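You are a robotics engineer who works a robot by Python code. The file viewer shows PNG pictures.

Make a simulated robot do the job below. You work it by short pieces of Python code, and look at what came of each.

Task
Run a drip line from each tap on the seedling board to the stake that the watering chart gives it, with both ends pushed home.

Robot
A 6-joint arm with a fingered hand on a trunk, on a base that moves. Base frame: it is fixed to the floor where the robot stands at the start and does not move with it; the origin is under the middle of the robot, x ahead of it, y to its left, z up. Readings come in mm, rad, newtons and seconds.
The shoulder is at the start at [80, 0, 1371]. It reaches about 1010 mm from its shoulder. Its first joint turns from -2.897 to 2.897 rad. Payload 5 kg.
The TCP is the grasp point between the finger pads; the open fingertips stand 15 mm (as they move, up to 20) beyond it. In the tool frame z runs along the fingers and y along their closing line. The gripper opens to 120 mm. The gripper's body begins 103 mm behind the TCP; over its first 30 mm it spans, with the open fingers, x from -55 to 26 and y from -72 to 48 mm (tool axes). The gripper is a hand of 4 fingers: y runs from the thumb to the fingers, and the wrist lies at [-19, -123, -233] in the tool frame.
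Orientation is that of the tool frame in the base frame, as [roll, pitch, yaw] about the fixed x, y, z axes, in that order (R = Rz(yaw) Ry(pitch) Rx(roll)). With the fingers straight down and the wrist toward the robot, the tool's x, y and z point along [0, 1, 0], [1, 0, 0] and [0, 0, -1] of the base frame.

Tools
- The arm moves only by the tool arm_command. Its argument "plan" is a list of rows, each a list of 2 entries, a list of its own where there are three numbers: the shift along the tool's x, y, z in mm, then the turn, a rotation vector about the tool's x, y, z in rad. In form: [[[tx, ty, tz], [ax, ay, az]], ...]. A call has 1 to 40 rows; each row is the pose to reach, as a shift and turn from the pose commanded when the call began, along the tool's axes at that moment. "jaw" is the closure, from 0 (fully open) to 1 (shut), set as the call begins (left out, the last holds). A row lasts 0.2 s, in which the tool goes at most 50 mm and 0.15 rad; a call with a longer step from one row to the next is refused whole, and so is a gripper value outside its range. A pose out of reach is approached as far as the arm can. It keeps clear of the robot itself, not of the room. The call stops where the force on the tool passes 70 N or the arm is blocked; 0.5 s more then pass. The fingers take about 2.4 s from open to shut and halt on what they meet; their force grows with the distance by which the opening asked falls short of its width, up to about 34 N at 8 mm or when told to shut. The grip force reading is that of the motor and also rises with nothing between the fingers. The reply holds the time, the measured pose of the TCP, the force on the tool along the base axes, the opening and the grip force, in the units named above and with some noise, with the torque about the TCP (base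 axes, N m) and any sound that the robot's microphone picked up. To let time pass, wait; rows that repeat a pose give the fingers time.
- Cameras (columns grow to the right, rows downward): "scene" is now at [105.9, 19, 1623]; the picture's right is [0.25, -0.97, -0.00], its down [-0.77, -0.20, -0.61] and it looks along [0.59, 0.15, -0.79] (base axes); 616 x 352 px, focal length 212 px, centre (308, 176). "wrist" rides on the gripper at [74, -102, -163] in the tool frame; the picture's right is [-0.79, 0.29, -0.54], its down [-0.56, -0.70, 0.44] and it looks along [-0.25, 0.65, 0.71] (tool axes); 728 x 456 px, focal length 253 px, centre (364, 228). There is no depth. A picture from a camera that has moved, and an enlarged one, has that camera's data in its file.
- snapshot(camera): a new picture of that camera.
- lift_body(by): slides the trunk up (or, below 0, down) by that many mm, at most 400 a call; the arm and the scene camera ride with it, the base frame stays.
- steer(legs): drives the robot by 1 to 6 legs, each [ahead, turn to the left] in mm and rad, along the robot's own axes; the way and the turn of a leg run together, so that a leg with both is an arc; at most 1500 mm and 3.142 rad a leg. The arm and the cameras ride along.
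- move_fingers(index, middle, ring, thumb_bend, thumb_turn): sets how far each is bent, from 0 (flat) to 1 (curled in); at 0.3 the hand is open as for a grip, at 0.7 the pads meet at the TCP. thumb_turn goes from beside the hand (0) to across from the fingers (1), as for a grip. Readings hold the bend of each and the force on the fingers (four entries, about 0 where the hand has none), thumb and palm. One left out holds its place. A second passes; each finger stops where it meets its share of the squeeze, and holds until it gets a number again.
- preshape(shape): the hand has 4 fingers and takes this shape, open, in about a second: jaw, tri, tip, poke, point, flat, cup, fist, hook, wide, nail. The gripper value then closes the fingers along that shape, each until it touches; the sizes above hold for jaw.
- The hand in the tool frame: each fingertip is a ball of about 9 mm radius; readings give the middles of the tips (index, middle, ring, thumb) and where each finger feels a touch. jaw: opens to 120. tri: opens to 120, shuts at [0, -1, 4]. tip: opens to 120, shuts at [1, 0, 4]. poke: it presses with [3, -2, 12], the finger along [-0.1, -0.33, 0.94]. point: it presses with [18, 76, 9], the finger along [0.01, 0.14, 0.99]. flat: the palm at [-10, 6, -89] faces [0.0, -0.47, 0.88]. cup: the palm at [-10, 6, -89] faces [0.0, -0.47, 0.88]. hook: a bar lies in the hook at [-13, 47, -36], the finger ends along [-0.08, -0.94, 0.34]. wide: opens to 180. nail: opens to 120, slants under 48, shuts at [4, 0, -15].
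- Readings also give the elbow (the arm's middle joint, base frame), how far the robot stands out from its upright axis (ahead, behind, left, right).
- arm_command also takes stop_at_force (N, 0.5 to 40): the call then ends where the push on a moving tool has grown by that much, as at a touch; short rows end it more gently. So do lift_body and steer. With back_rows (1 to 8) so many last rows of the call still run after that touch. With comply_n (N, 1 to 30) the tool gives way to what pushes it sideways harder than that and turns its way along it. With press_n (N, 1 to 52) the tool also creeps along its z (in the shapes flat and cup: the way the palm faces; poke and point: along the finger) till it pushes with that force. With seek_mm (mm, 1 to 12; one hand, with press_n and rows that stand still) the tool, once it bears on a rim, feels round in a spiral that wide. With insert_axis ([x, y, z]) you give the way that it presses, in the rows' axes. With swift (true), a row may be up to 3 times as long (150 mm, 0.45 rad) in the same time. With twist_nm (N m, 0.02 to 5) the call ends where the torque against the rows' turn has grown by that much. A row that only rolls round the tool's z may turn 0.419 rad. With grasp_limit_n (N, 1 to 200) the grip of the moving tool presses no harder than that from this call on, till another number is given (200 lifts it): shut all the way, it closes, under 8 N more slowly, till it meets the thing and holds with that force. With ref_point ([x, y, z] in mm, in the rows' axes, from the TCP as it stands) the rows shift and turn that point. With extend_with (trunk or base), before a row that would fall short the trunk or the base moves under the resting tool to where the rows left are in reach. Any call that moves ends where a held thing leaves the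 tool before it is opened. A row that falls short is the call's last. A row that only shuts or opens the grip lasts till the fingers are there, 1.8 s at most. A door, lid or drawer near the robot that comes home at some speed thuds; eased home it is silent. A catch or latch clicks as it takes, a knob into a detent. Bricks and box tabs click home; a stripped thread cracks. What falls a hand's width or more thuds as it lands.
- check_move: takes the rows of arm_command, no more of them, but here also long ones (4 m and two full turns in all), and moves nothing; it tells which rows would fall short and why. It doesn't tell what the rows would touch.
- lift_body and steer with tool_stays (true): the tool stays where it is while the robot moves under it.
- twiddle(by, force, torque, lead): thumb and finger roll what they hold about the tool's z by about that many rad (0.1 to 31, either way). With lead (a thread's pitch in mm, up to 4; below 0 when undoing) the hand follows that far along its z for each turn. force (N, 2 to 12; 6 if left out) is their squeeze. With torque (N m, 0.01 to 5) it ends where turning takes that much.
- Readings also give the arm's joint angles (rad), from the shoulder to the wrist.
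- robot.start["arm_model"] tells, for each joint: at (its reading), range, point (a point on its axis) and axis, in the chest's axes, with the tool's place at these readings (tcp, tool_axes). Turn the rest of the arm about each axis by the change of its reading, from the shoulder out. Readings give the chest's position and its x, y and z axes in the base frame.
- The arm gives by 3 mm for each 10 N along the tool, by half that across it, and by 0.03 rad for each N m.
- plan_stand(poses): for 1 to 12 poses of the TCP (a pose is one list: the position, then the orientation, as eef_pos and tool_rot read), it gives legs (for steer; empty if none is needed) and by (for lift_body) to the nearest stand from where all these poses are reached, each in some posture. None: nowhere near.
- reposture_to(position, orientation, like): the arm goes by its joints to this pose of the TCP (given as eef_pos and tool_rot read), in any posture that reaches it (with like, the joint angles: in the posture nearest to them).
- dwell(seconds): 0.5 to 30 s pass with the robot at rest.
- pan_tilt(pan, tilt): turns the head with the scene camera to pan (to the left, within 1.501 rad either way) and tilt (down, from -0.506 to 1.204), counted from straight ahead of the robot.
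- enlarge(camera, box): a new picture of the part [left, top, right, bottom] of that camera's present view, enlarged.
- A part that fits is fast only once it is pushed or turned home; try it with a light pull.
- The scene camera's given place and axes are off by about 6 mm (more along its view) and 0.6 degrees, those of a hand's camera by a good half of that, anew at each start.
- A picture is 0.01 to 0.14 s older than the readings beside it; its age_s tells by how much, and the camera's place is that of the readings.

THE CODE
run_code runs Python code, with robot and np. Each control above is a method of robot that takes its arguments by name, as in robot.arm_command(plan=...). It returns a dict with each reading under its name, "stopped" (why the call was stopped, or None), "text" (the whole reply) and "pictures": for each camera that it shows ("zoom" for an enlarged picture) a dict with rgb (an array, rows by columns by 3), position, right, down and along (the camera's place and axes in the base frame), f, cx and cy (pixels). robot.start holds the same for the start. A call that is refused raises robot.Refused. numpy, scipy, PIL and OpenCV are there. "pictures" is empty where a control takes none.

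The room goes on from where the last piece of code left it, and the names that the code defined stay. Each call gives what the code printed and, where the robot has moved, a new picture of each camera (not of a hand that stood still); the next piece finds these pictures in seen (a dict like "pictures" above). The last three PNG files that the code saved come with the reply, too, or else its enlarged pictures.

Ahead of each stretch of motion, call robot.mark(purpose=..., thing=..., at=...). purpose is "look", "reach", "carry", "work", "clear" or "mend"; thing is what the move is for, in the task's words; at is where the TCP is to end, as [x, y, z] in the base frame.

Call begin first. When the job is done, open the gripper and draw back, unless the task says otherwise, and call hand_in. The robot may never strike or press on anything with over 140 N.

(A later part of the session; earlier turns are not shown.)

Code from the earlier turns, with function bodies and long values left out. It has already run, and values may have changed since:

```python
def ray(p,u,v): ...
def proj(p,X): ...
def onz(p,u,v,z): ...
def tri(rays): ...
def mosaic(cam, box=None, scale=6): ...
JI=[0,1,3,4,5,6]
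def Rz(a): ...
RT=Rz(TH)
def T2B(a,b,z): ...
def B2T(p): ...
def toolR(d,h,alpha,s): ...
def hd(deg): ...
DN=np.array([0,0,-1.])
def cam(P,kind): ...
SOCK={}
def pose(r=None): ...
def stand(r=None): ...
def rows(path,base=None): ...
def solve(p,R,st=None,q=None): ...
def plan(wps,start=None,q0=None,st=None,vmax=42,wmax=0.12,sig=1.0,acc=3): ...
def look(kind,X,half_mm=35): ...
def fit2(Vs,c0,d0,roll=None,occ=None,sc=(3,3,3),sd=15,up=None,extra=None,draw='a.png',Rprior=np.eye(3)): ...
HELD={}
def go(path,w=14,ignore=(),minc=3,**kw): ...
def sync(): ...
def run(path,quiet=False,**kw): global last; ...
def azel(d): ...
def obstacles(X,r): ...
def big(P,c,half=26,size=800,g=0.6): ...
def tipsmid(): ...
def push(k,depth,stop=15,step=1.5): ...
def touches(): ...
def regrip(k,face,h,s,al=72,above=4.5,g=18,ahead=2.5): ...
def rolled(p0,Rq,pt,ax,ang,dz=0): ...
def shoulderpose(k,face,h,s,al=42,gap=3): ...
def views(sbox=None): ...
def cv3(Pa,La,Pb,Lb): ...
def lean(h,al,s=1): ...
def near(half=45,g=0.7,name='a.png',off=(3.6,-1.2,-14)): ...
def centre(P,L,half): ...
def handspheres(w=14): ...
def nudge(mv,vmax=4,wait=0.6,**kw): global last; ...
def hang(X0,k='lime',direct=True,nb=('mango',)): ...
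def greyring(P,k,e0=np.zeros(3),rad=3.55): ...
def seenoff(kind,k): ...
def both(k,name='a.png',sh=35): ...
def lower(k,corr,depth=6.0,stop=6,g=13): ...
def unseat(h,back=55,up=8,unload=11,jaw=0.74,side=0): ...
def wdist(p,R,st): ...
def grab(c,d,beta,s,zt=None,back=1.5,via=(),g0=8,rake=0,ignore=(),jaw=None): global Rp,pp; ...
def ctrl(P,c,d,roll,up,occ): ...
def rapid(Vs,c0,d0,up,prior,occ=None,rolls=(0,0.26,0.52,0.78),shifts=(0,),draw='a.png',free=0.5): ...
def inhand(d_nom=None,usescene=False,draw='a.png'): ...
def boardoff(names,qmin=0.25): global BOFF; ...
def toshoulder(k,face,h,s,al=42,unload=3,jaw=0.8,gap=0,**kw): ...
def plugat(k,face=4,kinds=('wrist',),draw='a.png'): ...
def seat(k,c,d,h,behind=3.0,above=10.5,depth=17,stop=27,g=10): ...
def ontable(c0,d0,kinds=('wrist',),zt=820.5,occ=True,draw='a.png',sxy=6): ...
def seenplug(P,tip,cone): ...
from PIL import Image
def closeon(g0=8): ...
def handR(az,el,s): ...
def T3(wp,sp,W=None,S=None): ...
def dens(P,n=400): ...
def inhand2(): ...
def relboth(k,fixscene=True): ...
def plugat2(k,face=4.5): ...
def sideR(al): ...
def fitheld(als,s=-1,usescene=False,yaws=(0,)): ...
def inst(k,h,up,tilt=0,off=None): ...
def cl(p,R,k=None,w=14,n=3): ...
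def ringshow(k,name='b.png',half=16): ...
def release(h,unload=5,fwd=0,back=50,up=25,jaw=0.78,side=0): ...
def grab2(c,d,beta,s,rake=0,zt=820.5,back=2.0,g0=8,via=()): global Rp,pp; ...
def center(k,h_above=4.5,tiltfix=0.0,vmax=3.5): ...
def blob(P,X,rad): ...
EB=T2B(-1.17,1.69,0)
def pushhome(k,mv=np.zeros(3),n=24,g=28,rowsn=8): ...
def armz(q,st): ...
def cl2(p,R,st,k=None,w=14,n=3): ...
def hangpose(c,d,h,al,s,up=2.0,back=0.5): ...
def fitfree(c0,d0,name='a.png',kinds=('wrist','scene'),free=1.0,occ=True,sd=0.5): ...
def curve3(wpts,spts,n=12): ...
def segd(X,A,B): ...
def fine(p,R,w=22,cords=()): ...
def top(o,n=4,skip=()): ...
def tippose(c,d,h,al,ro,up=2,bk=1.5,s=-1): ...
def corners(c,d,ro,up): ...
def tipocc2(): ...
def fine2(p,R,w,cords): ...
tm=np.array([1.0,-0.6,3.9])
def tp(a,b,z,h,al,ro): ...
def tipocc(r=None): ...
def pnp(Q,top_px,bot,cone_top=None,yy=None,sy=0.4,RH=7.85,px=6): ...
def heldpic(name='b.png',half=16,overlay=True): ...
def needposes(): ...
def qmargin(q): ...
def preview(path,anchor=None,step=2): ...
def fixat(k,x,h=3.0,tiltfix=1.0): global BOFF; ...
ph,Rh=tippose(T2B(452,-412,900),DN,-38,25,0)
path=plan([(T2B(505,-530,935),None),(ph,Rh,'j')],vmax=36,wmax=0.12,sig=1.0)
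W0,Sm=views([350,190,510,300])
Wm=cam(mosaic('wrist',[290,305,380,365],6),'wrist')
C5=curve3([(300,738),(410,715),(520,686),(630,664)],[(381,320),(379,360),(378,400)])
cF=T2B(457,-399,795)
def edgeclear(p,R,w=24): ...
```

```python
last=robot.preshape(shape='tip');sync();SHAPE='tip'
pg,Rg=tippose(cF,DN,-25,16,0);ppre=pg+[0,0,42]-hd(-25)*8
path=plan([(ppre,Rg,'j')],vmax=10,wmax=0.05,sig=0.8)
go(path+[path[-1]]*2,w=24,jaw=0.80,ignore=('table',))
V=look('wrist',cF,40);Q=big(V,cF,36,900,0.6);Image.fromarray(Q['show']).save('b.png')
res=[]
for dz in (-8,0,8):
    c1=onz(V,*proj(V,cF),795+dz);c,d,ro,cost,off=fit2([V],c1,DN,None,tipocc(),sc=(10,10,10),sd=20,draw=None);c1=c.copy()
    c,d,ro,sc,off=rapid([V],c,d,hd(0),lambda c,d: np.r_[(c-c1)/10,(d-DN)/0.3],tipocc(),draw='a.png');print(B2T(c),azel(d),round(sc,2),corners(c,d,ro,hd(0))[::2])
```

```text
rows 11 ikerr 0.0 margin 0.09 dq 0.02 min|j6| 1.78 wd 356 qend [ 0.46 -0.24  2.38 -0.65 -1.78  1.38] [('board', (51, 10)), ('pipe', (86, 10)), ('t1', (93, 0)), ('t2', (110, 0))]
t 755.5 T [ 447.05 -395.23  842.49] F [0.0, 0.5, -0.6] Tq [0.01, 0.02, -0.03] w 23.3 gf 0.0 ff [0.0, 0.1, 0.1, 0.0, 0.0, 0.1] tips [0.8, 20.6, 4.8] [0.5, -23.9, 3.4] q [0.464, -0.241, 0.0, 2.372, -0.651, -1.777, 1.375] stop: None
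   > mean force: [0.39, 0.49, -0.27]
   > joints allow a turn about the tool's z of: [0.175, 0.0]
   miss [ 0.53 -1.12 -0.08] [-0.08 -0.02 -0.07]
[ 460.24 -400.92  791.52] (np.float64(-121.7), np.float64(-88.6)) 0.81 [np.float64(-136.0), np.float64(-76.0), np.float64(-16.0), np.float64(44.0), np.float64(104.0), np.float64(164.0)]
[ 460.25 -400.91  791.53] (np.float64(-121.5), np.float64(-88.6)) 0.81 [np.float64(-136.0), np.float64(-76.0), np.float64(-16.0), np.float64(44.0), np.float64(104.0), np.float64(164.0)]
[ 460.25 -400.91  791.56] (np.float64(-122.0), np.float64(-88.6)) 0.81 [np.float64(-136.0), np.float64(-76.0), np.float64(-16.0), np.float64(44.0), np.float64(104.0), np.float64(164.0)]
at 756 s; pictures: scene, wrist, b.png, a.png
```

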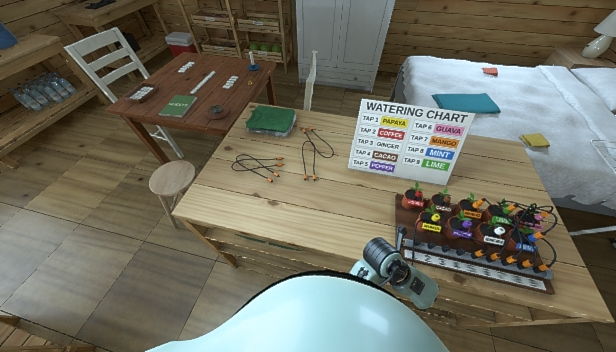

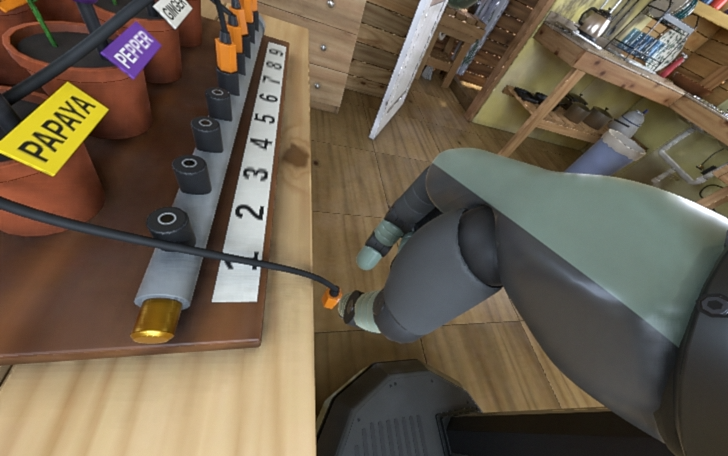

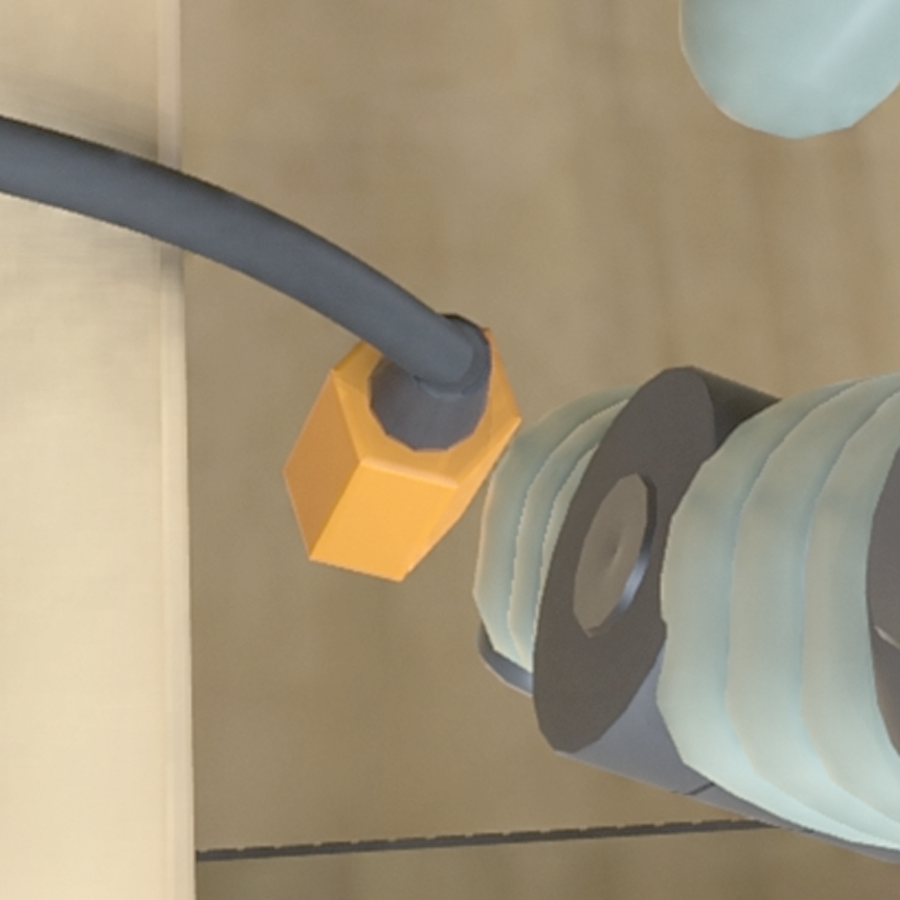

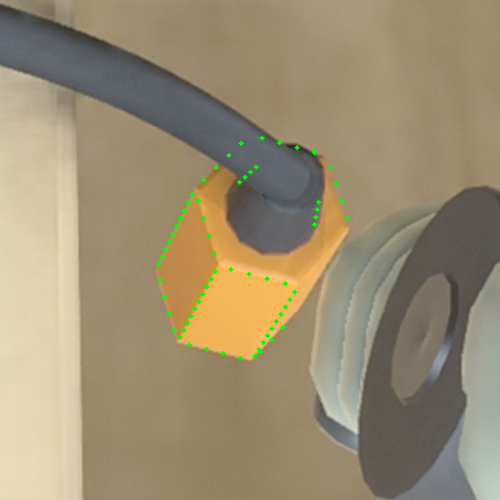

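```python
Xs=[]
for a_,b_ in [((523,520),(310,559)),((608,516),(403,581)),((479,448),(284,472)),((540,447),(360,461))]:
    X,r=tri([ray(Wm,a_[0]/2,a_[1]/2),ray(Q,*b_)]);print(B2T(X),np.round(r,2));Xs.append(X)
print(B2T(Q['position']))
for z_ in (791.5,787,783): print(z_,B2T(onz(V,*proj(V,c),z_)))
print('edge',[B2T(onz(Q,*u,819)).round(1) for u in [(180,20),(186,300),(196,880)]])
```

```text
[ 464.91 -395.61  779.58] [0.69 0.69]
[ 457.56 -393.21  780.72] [0.64 0.64]
[ 467.18 -402.4   781.29] [0.65 0.65]
[ 464.67 -396.27  799.5 ] [0.76 0.76]
[ 512.47 -314.68 1014.11]
791.5 [ 460.24 -400.93  791.5 ]
787 [ 459.18 -402.67  787.  ]
783 [ 458.24 -404.22  783.  ]
edge [array([ 481.8, -423.8,  819. ]), array([ 481.6, -401.2,  819. ]), array([ 481.5, -361.8,  819. ])]
at 756 s; pictures: none, as the robot has not moved
```

```python
cF=T2B(460.1,-401.2,790.5)
for h,al in [(-21,13),(-21,15),(-23,15),(-19,12)]:
    R=toolR(DN,hd(h),np.radians(al),-1);p=cF+[0,0,1.5]+hd(h)*0.8-R@tm
    print(h,al,solve(p,R)[JI],'edge %.1f'%edgeclear(p,R,23),robot.check_move(plan=rows([(p,R)]))['text'].split('\n')[0][:60])
```

```text
-21 13 [ 0.48 -0.24  2.24 -0.62 -1.66  1.36] edge -1.0 every row is in reach
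-21 15 [ 0.49 -0.26  2.25 -0.61 -1.62  1.38] edge -0.1 every row is in reach
-23 15 [ 0.47 -0.25  2.24 -0.62 -1.65  1.42] edge -1.5 every row is in reach
-19 12 [ 0.49 -0.24  2.24 -0.6  -1.66  1.31] edge -0.1 every row is in reach
at 756 s; pictures: scene, wrist
```

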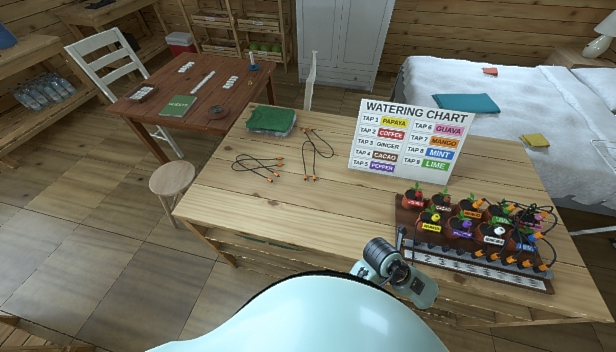

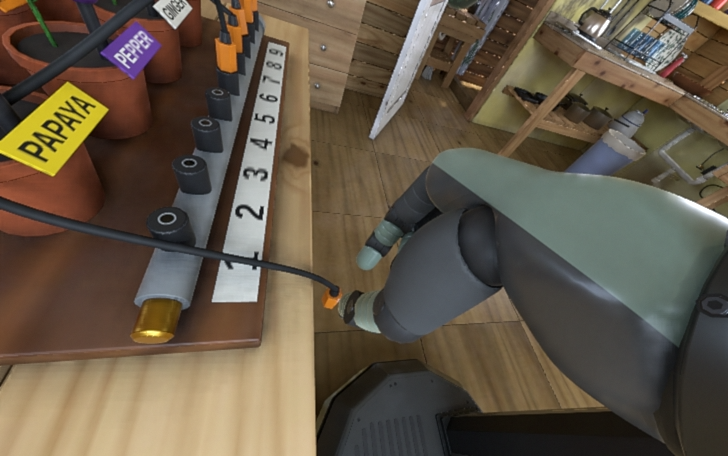

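```python
Rg=toolR(DN,hd(-18),np.radians(14),-1);pg=cF+[0,0,1.5]+hd(-18)*0.5-Rg@tm;print(solve(pg,Rg)[JI],edgeclear(pg,Rg,23))
path=plan([(pg+[0,0,20]-hd(-18)*5,Rg),(pg,Rg)],vmax=9,wmax=0.05,sig=0.6)
go(path+[path[-1]],w=23,ignore=('table',),stop_at_force=6);print(B2T(tipsmid()))
V=look('wrist',cF,30);Q=big(V,cF+[0,0,3],26,800,0.6);Image.fromarray(Q['show']).save('b.png')
c,d,ro,sc,off=rapid([V],cF,DN,hd(0),lambda c,d: np.r_[(c-cF)/1.5,(d-DN)/0.1],tipocc(),draw='a.png');p,R=pose();print(B2T(c),round(sc,2),'in tool, rel. tips',R.T@(c-tipsmid()))
```

```text
[ 0.5  -0.27  2.26 -0.59 -1.6   1.32] 1.8658397930720128
rows 9 ikerr 0.0 margin 0.20 dq 0.04 min|j6| 1.60 wd 395 qend [ 0.5  -0.27  2.26 -0.59 -1.6   1.32] [('board', (37, 7)), ('pipe', (76, 7)), ('t1', (89, 8)), ('t2', (103, 7))]
t 758.1 T [ 458.34 -403.21  794.54] F [-0.4, -0.3, -0.7] Tq [0.01, -0.01, 0.0] w 23.2 gf 0.1 ff [0.0, 0.0, 0.0, 0.0, 0.1, 0.1] tips [0.8, 20.6, 4.8] [0.3, -22.3, 3.9] q [0.515, -0.272, 0.0, 2.258, -0.574, -1.595, 1.311] stop: None
   > joints allow a turn about the tool's z of: [0.524, 0.0]
   miss [-0.23 -1.88 -1.01] [ 0.19 -0.39  0.03]
[ 460.15 -402.89  790.46]
[ 460.78 -402.92  788.54] 0.65 in tool, rel. tips [ 0.11 -0.16  2.02]
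at 758 s; pictures: scene, wrist, b.png, a.png
```

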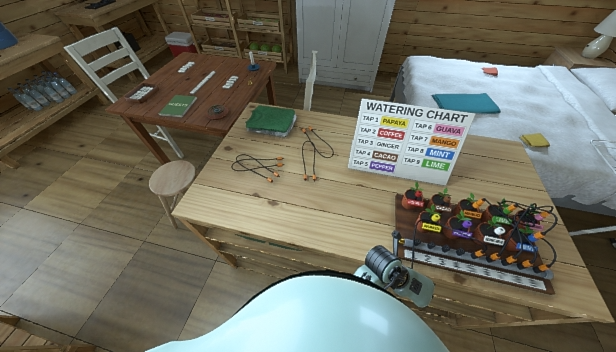

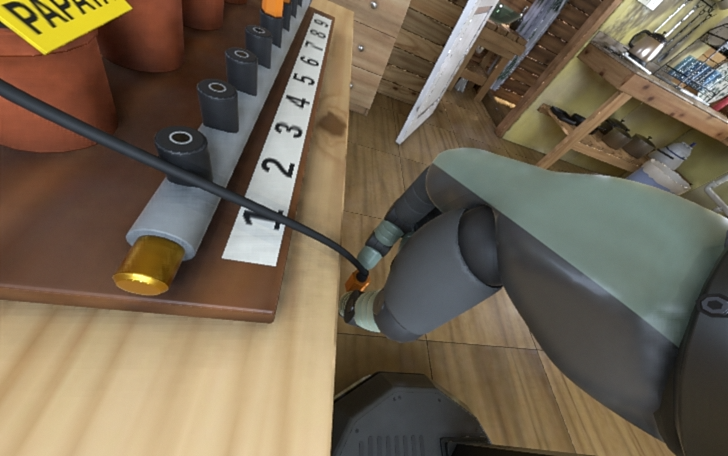

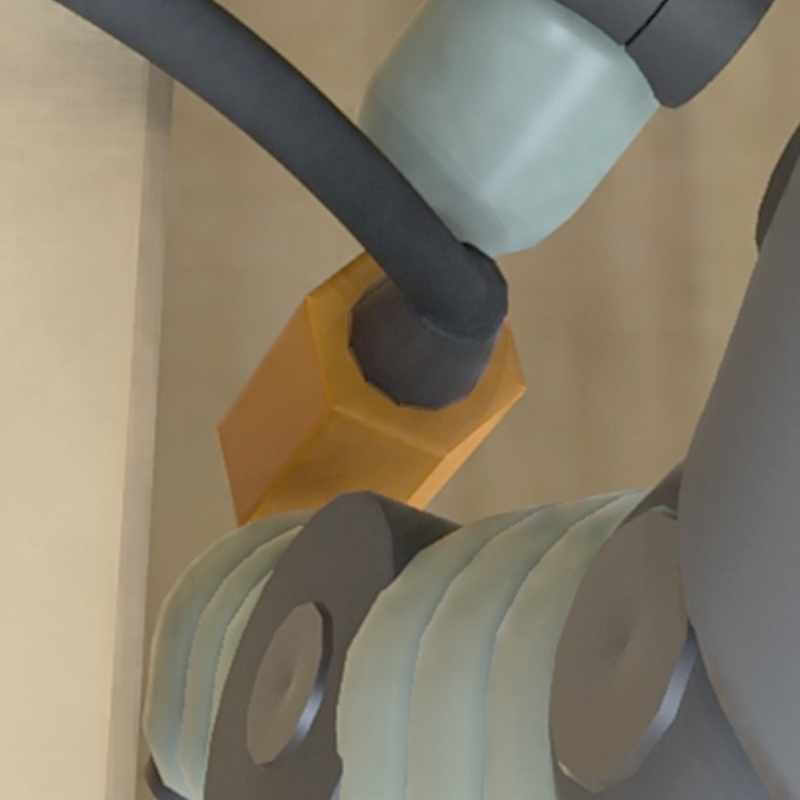

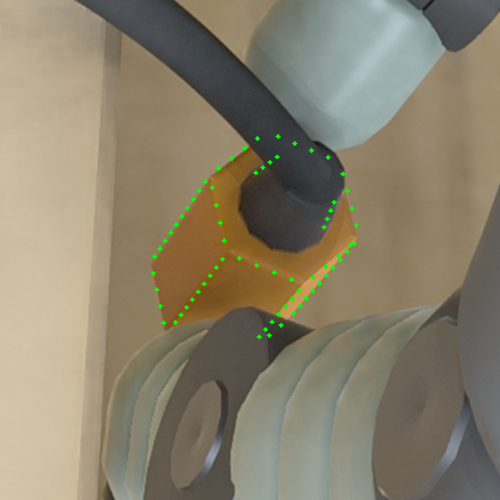

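```python
p0,Rq=pose();mv=hd(-18)*1.0
run([(p0+mv*0.7,Rq)]+[(p0+mv,Rq)]*4,jaw=1.0,grasp_limit_n=12);touches()
p,R=pose();m=(np.array(last['fingertips'][0])+last['fingertips'][3])/2
HELD.update(c=m+[0,0.9,2],d=R.T@DN);V,Q=heldpic(overlay=False)
```

```text
t 760.2 T [ 458.38 -401.09  795.99] F [-0.7, -0.4, -0.2] Tq [0.0, 0.02, 0.02] w 11.1 gf 11.6 ff [9.3, 0.0, 0.0, 0.0, 9.4, 0.1] tips [2.3, 12.3, 3.5] [-1.6, -13.4, 3.5] q [0.513, -0.271, 0.0, 2.257, -0.576, -1.597, 1.312] stop: None
   > mean force: [0.14, -0.06, 0.0]
   > touch: [[2.4, 7.1, 3.7], -, -, [-1.1, -6.7, 2.3]]
   > joints allow a turn about the tool's z of: [0.524, 0.0]
   miss [-0.92  2.43  1.45] [-0.    0.1  -0.01]
   touch offsets [ 0.1 -5.2  0.2] [ 0.5  6.7 -1.2]
at 760 s; pictures: scene, wrist, b.png
```

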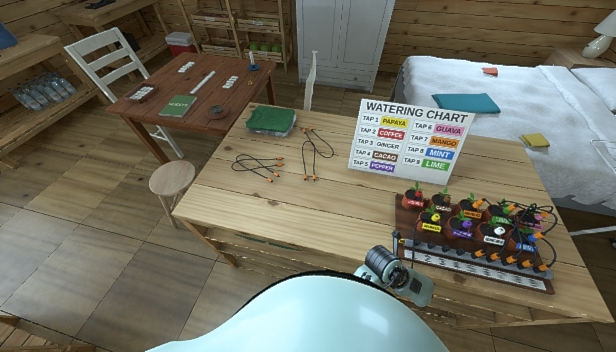

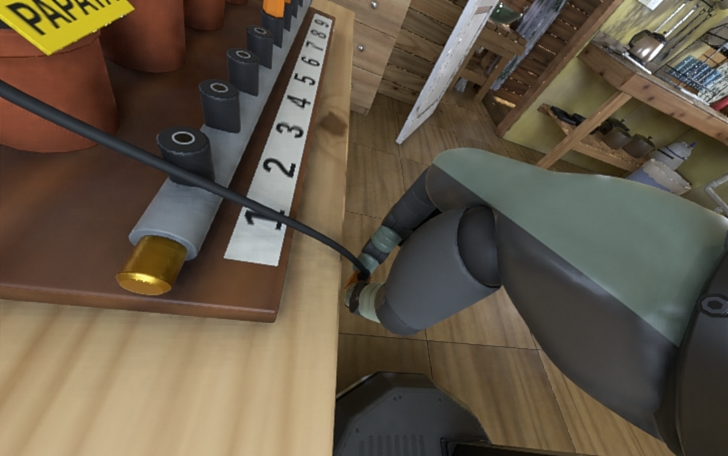

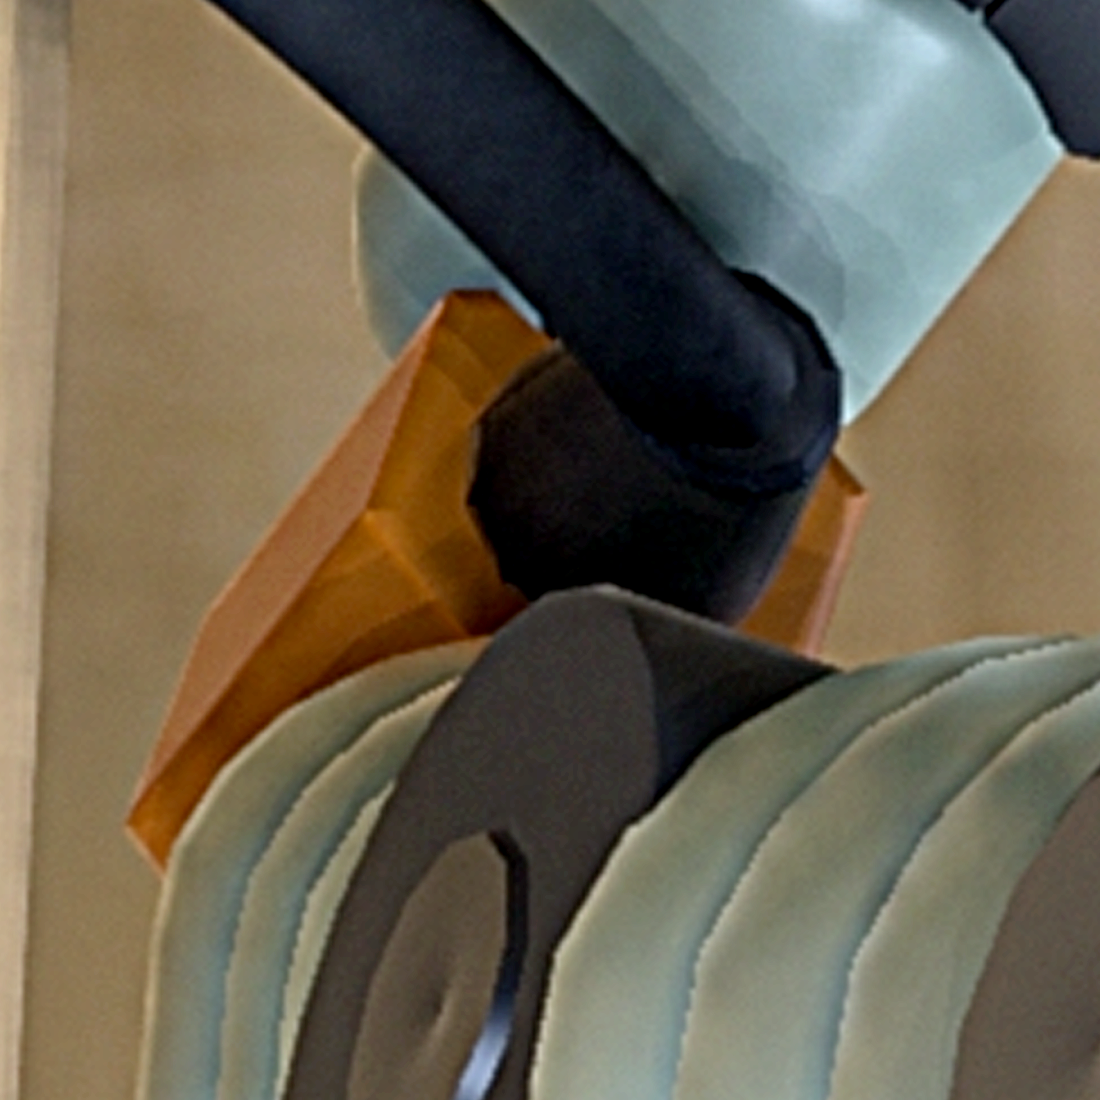

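```python
c,d=pnp(Q,[(0,(447,291)),(1,(367,510)),(4,(868,494))],[(0,(205,622)),(1,(125,826))],(730,382));HELD.update(c=c,d=d)
for H_ in (0,-15,-30):
    p,R=inst('pepper',H_,0,0);print(H_,cl2(p,R,stand(),'pepper',w=14))
    p,R=inst('pepper',H_,150,0);print('   high',cl2(p,R,stand(),'pepper',w=14)[0])
```

```text
cost 1.4 c [-1.22  0.27  9.78] rel [-1.57  0.82  6.28] alpha -12.5 yaw -2.3 tip [-5.53 -0.54 29.3 ] resid px [[4.0, 2.0], [3.0, 2.0], [-3.0, 2.0], [1.0, -4.0], [-1.0, 3.0], [-3.0, -5.0]]
0 (array([ 0.69,  0.4 ,  2.01, -0.27, -1.74,  0.61]), [('pot pepper', 46.0), ('papaya', 50.5), ('ginger', 57.2)])
   high [ 0.69  0.7   2.08 -0.31 -2.09  0.5 ]
-15 (array([ 0.61,  0.43,  1.97, -0.48, -1.8 ,  0.84]), [('pot pepper', 46.8), ('papaya', 48.8), ('ginger', 57.0)])
   high [ 0.61  0.72  2.03 -0.56 -2.11  0.65]
-30 (array([ 0.55,  0.47,  1.88, -0.66, -1.89,  1.06]), [('pot pepper', 47.5), ('papaya', 49.9), ('ginger', 59.1)])
   high [ 0.55  0.75  1.94 -0.77 -2.15  0.81]
at 760 s; pictures: none, as the robot has not moved
```

```python
robot.mark(purpose='carry',thing='drip line end to the pepper stake',at=(SOCK['pepper']+[0,0,30]).round().tolist())
Rhi=toolR(DN,hd(-20),np.radians(42),-1);phi=T2B(672,-500,1165)
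pn,Rn=pose()
path=plan([(T2B(462,-400,850),None),(T2B(520,-385,930),None),(T2B(640,-385,1040),None),(T2B(685,-440,1140),None),(phi,Rhi,'j')],vmax=32,wmax=0.1,sig=1.2)
preview(path,SOCK['t5']+[0,0,30])
go(path,w=14,ignore=('table',),grasp_limit_n=20);touches()
W0,Sm=views([370,150,580,300])
```

```text
[ 460. -401.  806.] wrist [ 421. -259. 1026.] low 793 chord 240 barb [ 22. -86.] [ 0.5  -0.27  2.29 -0.58 -1.61  1.32]
[ 473. -397.  855.] wrist [ 415. -248. 1065.] low 842 chord 222 barb [ -5. -82.] [ 0.48 -0.26  2.4  -0.58 -1.65  1.3 ]
[ 505. -390.  907.] wrist [ 422. -237. 1105.] low 893 chord 213 barb [-10. -77.] [ 0.42 -0.19  2.48 -0.58 -1.7   1.28]
[ 545. -386.  952.] wrist [ 441. -231. 1139.] low 939 chord 214 barb [-10. -72.] [ 0.37 -0.08  2.51 -0.59 -1.74  1.27]
[ 590. -385.  994.] wrist [ 468. -231. 1171.] low 981 chord 227 barb [ -9. -68.] [ 0.34  0.05  2.49 -0.59 -1.79  1.25]
[ 631. -391. 1038.] wrist [ 498. -237. 1207.] low 1025 chord 249 barb [ -8. -65.] [ 0.32  0.2   2.45 -0.59 -1.84  1.23]
[ 661. -412. 1088.] wrist [ 522. -254. 1248.] low 1075 chord 272 barb [-10. -62.] [ 0.34  0.35  2.4  -0.59 -1.89  1.21]
[ 676. -448. 1134.] wrist [ 542. -283. 1290.] low 1121 chord 290 barb [-12. -60.] [ 0.4   0.5   2.33 -0.6  -1.94  1.19]
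[ 674. -491. 1161.] wrist [ 552. -318. 1320.] low 1148 chord 294 barb [-15. -60.] [ 0.47  0.6   2.25 -0.6  -1.98  1.18]
[ 672. -500. 1165.] wrist [ 554. -326. 1325.] low 1153 chord 294 barb [-15. -60.] [ 0.49  0.62  2.24 -0.6  -1.98  1.18]
rows 18 ikerr 0.0 margin 0.03 dq 0.08 min|j6| 1.61 wd 400 qend [ 0.49  0.62  2.24 -0.6  -1.98  1.18] [('board', (32, 2)), ('t1', (50, 5)), ('pipe', (52, 4)), ('papaya', (66, 8))]
t 764.3 T [ 679.93 -499.17 1158.05] F [-0.4, 6.1, -18.6] Tq [0.33, 0.32, 0.09] w 10.2 gf 19.7 ff [18.5, 0.0, 0.0, 0.0, 18.3, 0.0] tips [2.3, 12.3, 3.5] [-3.1, -13.1, 2.1] q [0.487, 0.625, 0.0, 2.217, -0.585, -1.993, 1.18] stop: None
   > touch: [[1.9, 9.2, 3.8], -, -, [-1.7, -6.4, 2.2]]
   > joints allow a turn about the tool's z of: [0.0, -2.967]
   miss [ 7.93  0.83 -6.95] [0.8  1.33 0.42]
   touch offsets [-0.4 -3.1  0.3] [1.4 6.7 0.1]
at 771 s; pictures: scene, wrist, w.png, s.png
```

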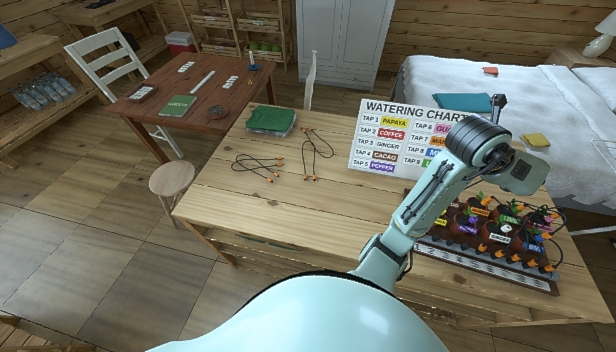

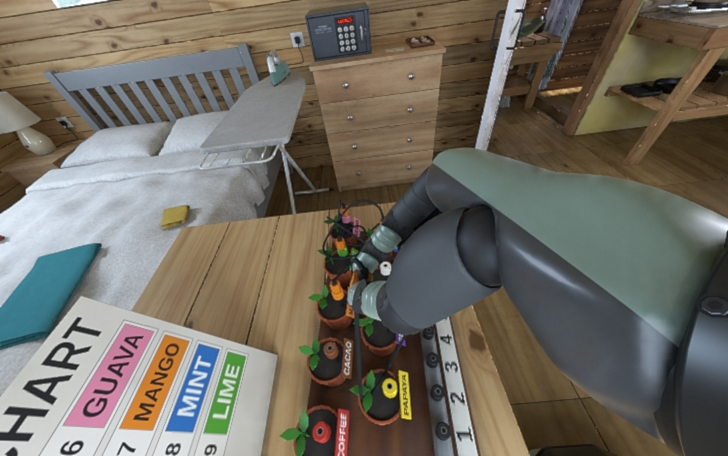

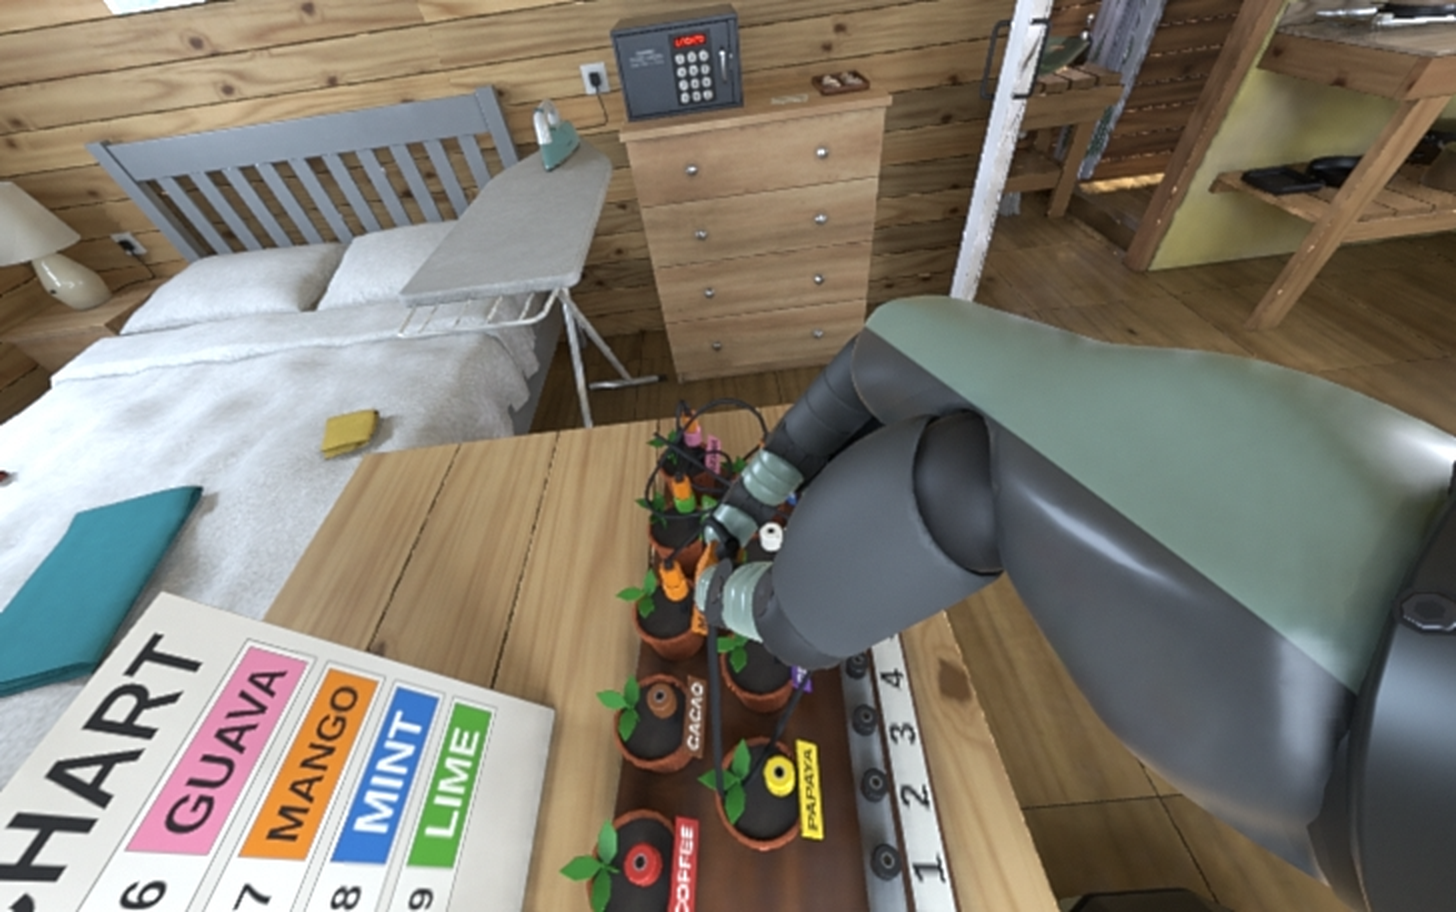

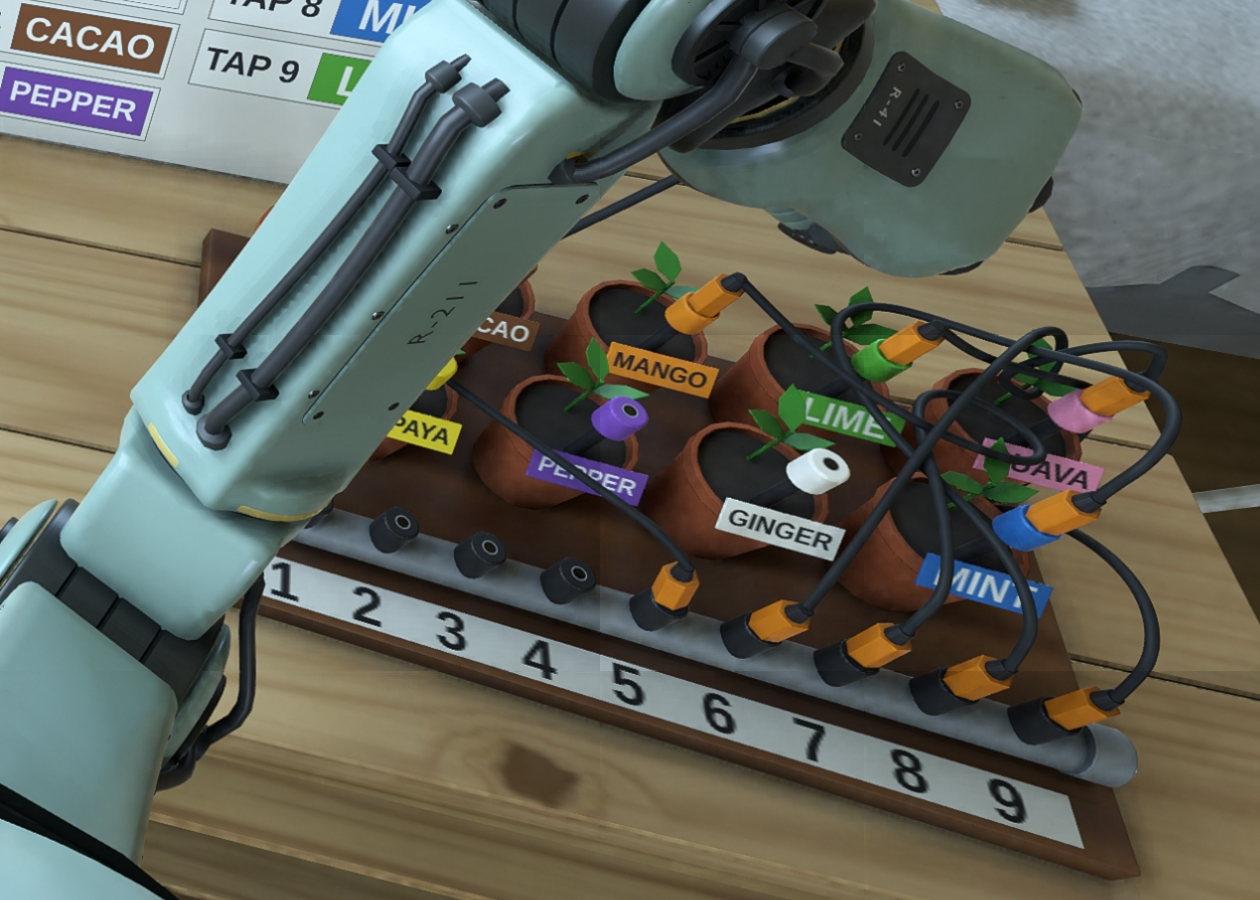

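```python
robot.mark(purpose='mend',thing='drip line caught on the papaya seedling',at=T2B(672,-465,1090).round().tolist())
pn,Rn=pose()
path=plan([(T2B(675,-470,1090),Rn)],vmax=24,wmax=0.1,sig=0.5)
run(path);touches()
W0,Sm=views([370,150,580,300])
```

```text
t 772.7 T [ 670.33 -474.63 1093.87] F [-0.4, 0.0, 0.6] Tq [-0.01, 0.0, 0.01] w 10.2 gf 20.1 ff [18.3, 0.1, 0.1, 0.0, 18.1, 0.0] tips [2.7, 11.8, 3.5] [-3.1, -13.1, 2.1] q [0.429, 0.435, 0.0, 2.262, -0.611, -1.861, 1.293] stop: None
   > touch: [[2.1, 8.2, 4.2], -, -, [-0.6, -5.2, 3.3]]
   > joints allow a turn about the tool's z of: [0.175, -2.967]
   miss [-4.67 -4.63  3.87] [-0.82 -1.26 -0.37]
   touch offsets [-0.6 -3.6  0.7] [2.5 7.9 1.2]
at 773 s; pictures: scene, wrist, w.png, s.png
```

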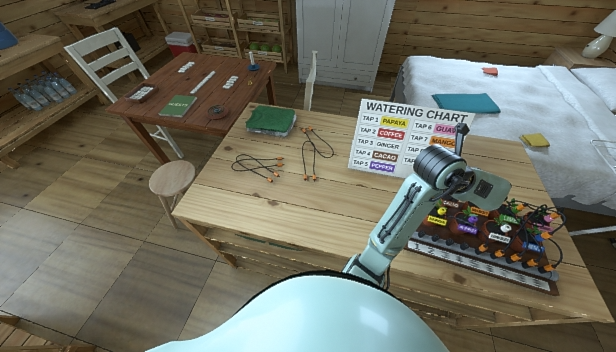

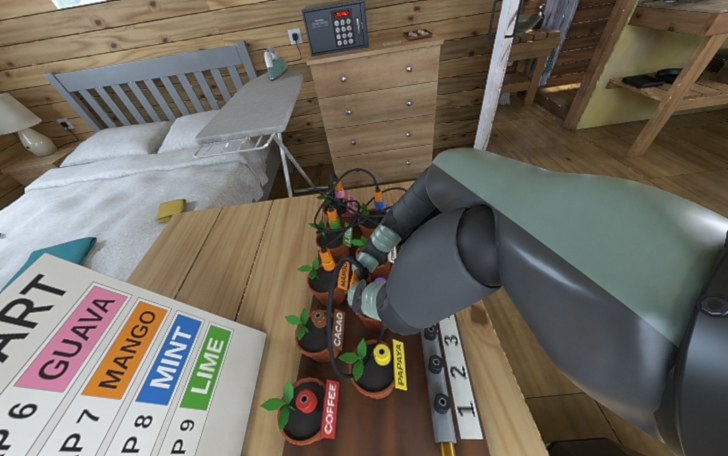

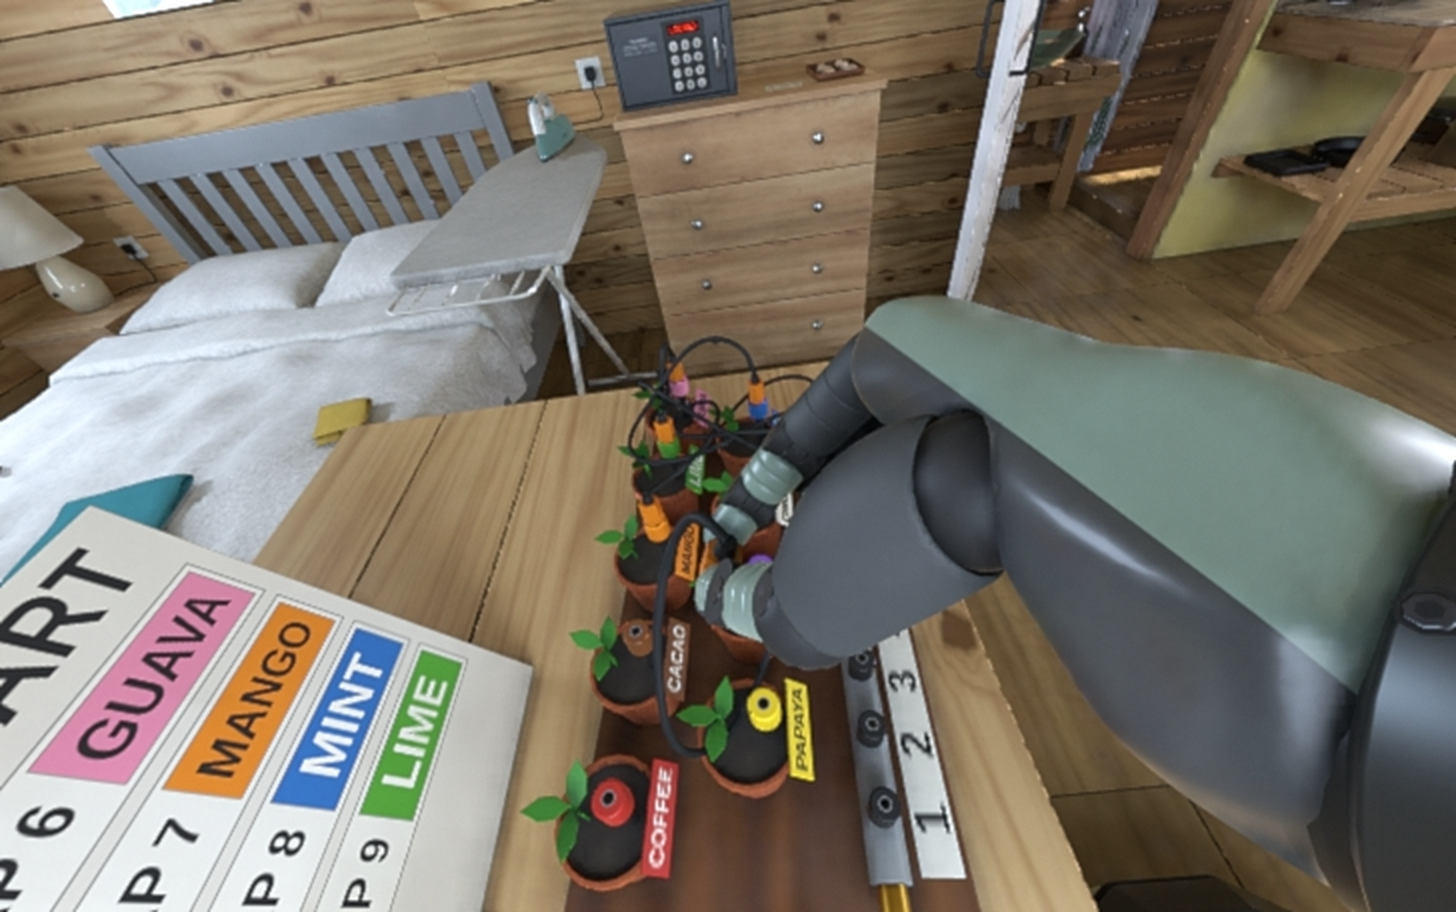

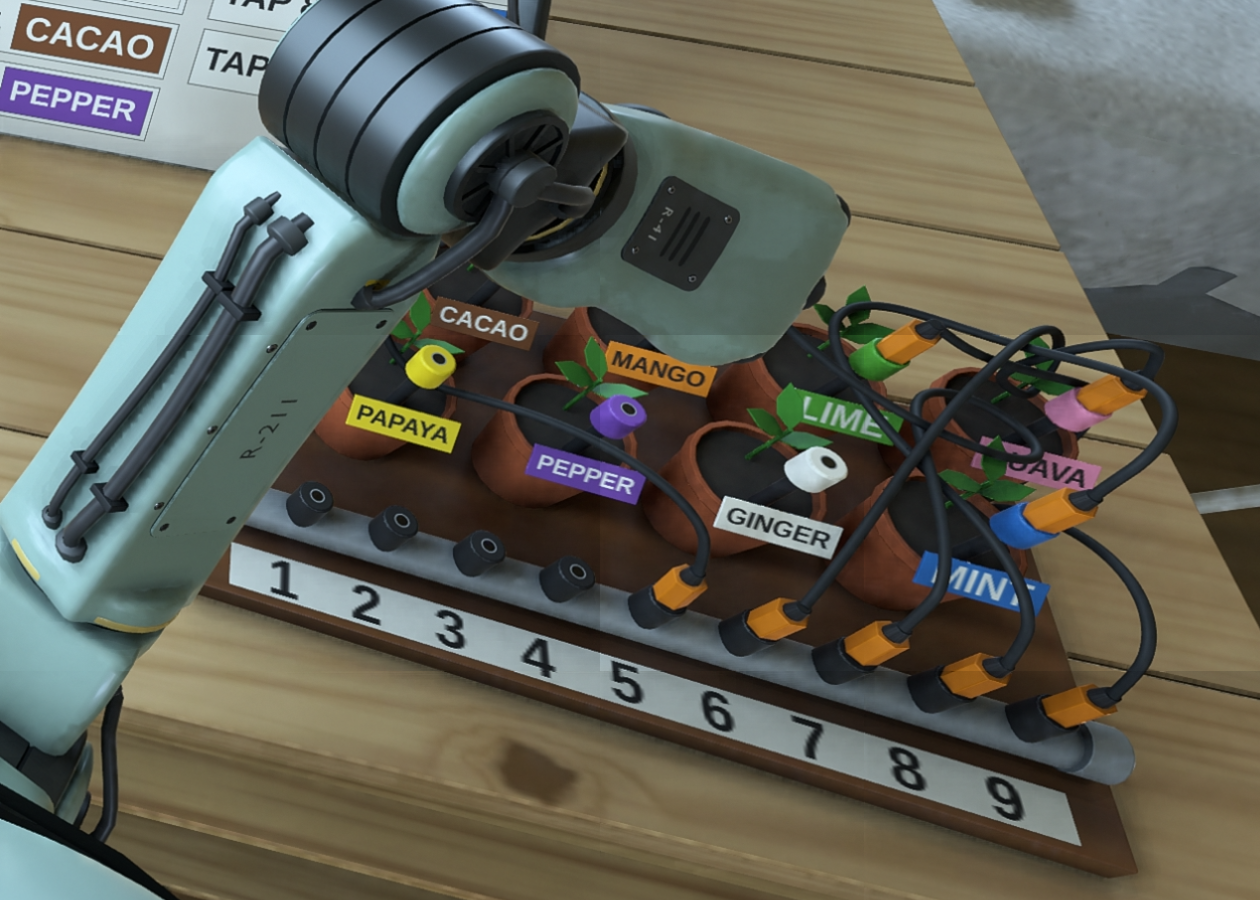

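```python
obs={'t1':(313,496),'t2':(398,520),'t3':(483,546),'t4':(573,573),'pepper':(626,409),'ginger':(829,463),'papaya':(437,359)}
A=[];B=[]
for k,u in obs.items():
    X=onz(Sm,*u,SOCK[k][2]);A.append(SOCK[k]+EB);B.append(X);print(k,B2T(X).round(1),B2T(X-SOCK[k]-EB).round(1))
def rigid2(A,B):
    A=np.array(A)[:,:2];B=np.array(B)[:,:2];a0,b0=A.mean(0),B.mean(0);H_=(A-a0).T@(B-b0);th=np.arctan2(H_[0,1]-H_[1,0],H_[0,0]+H_[1,1]);M=Rz(th)[:2,:2];return M,b0-M@a0,th
M,t,th=rigid2(A,B);print('turn',np.degrees(th))
for ab in [(647,-593),(518,-358),(776,-358),(518,-828),(776,-828)]:
    X=T2B(*ab,0);Y=np.r_[M@X[:2]+t,0];print(ab,B2T(Y-X).round(1))
Wm=cam(mosaic('wrist',[300,300,430,410],6),'wrist');Image.fromarray(np.clip(255*(Wm['rgb']/255.)**0.7,0,255).astype(np.uint8)).resize((1170,990),Image.LANCZOS).save('a.png')
```

```text
t1 [ 601.8 -425.9  882.3] [ 33.9 -14.8   0. ]
t2 [ 598.4 -471.   882.3] [ 30.6 -14.8   0. ]
t3 [ 594.  -514.9  882.3] [ 26.  -13.7   0. ]
t4 [ 589.7 -560.2  882.3] [ 21.7 -13.9   0. ]
pepper [ 660.  -565.   945.2] [ 22.8 -21.4   0. ]
ginger [ 651.9 -661.2  945.2] [ 14.6 -22.5   0. ]
papaya [ 667.7 -470.4  945.2] [ 30.8 -21.9   0. ]
turn -5.1735847221631195
(647, -593) [ 17.8 -21.7   0. ]
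(518, -358) [ 39.5 -11.    0. ]
(776, -358) [ 38.4 -34.3   0. ]
(518, -828) [-2.9 -9.1  0. ]
(776, -828) [ -4.  -32.4   0. ]
at 773 s; pictures: a.png
```

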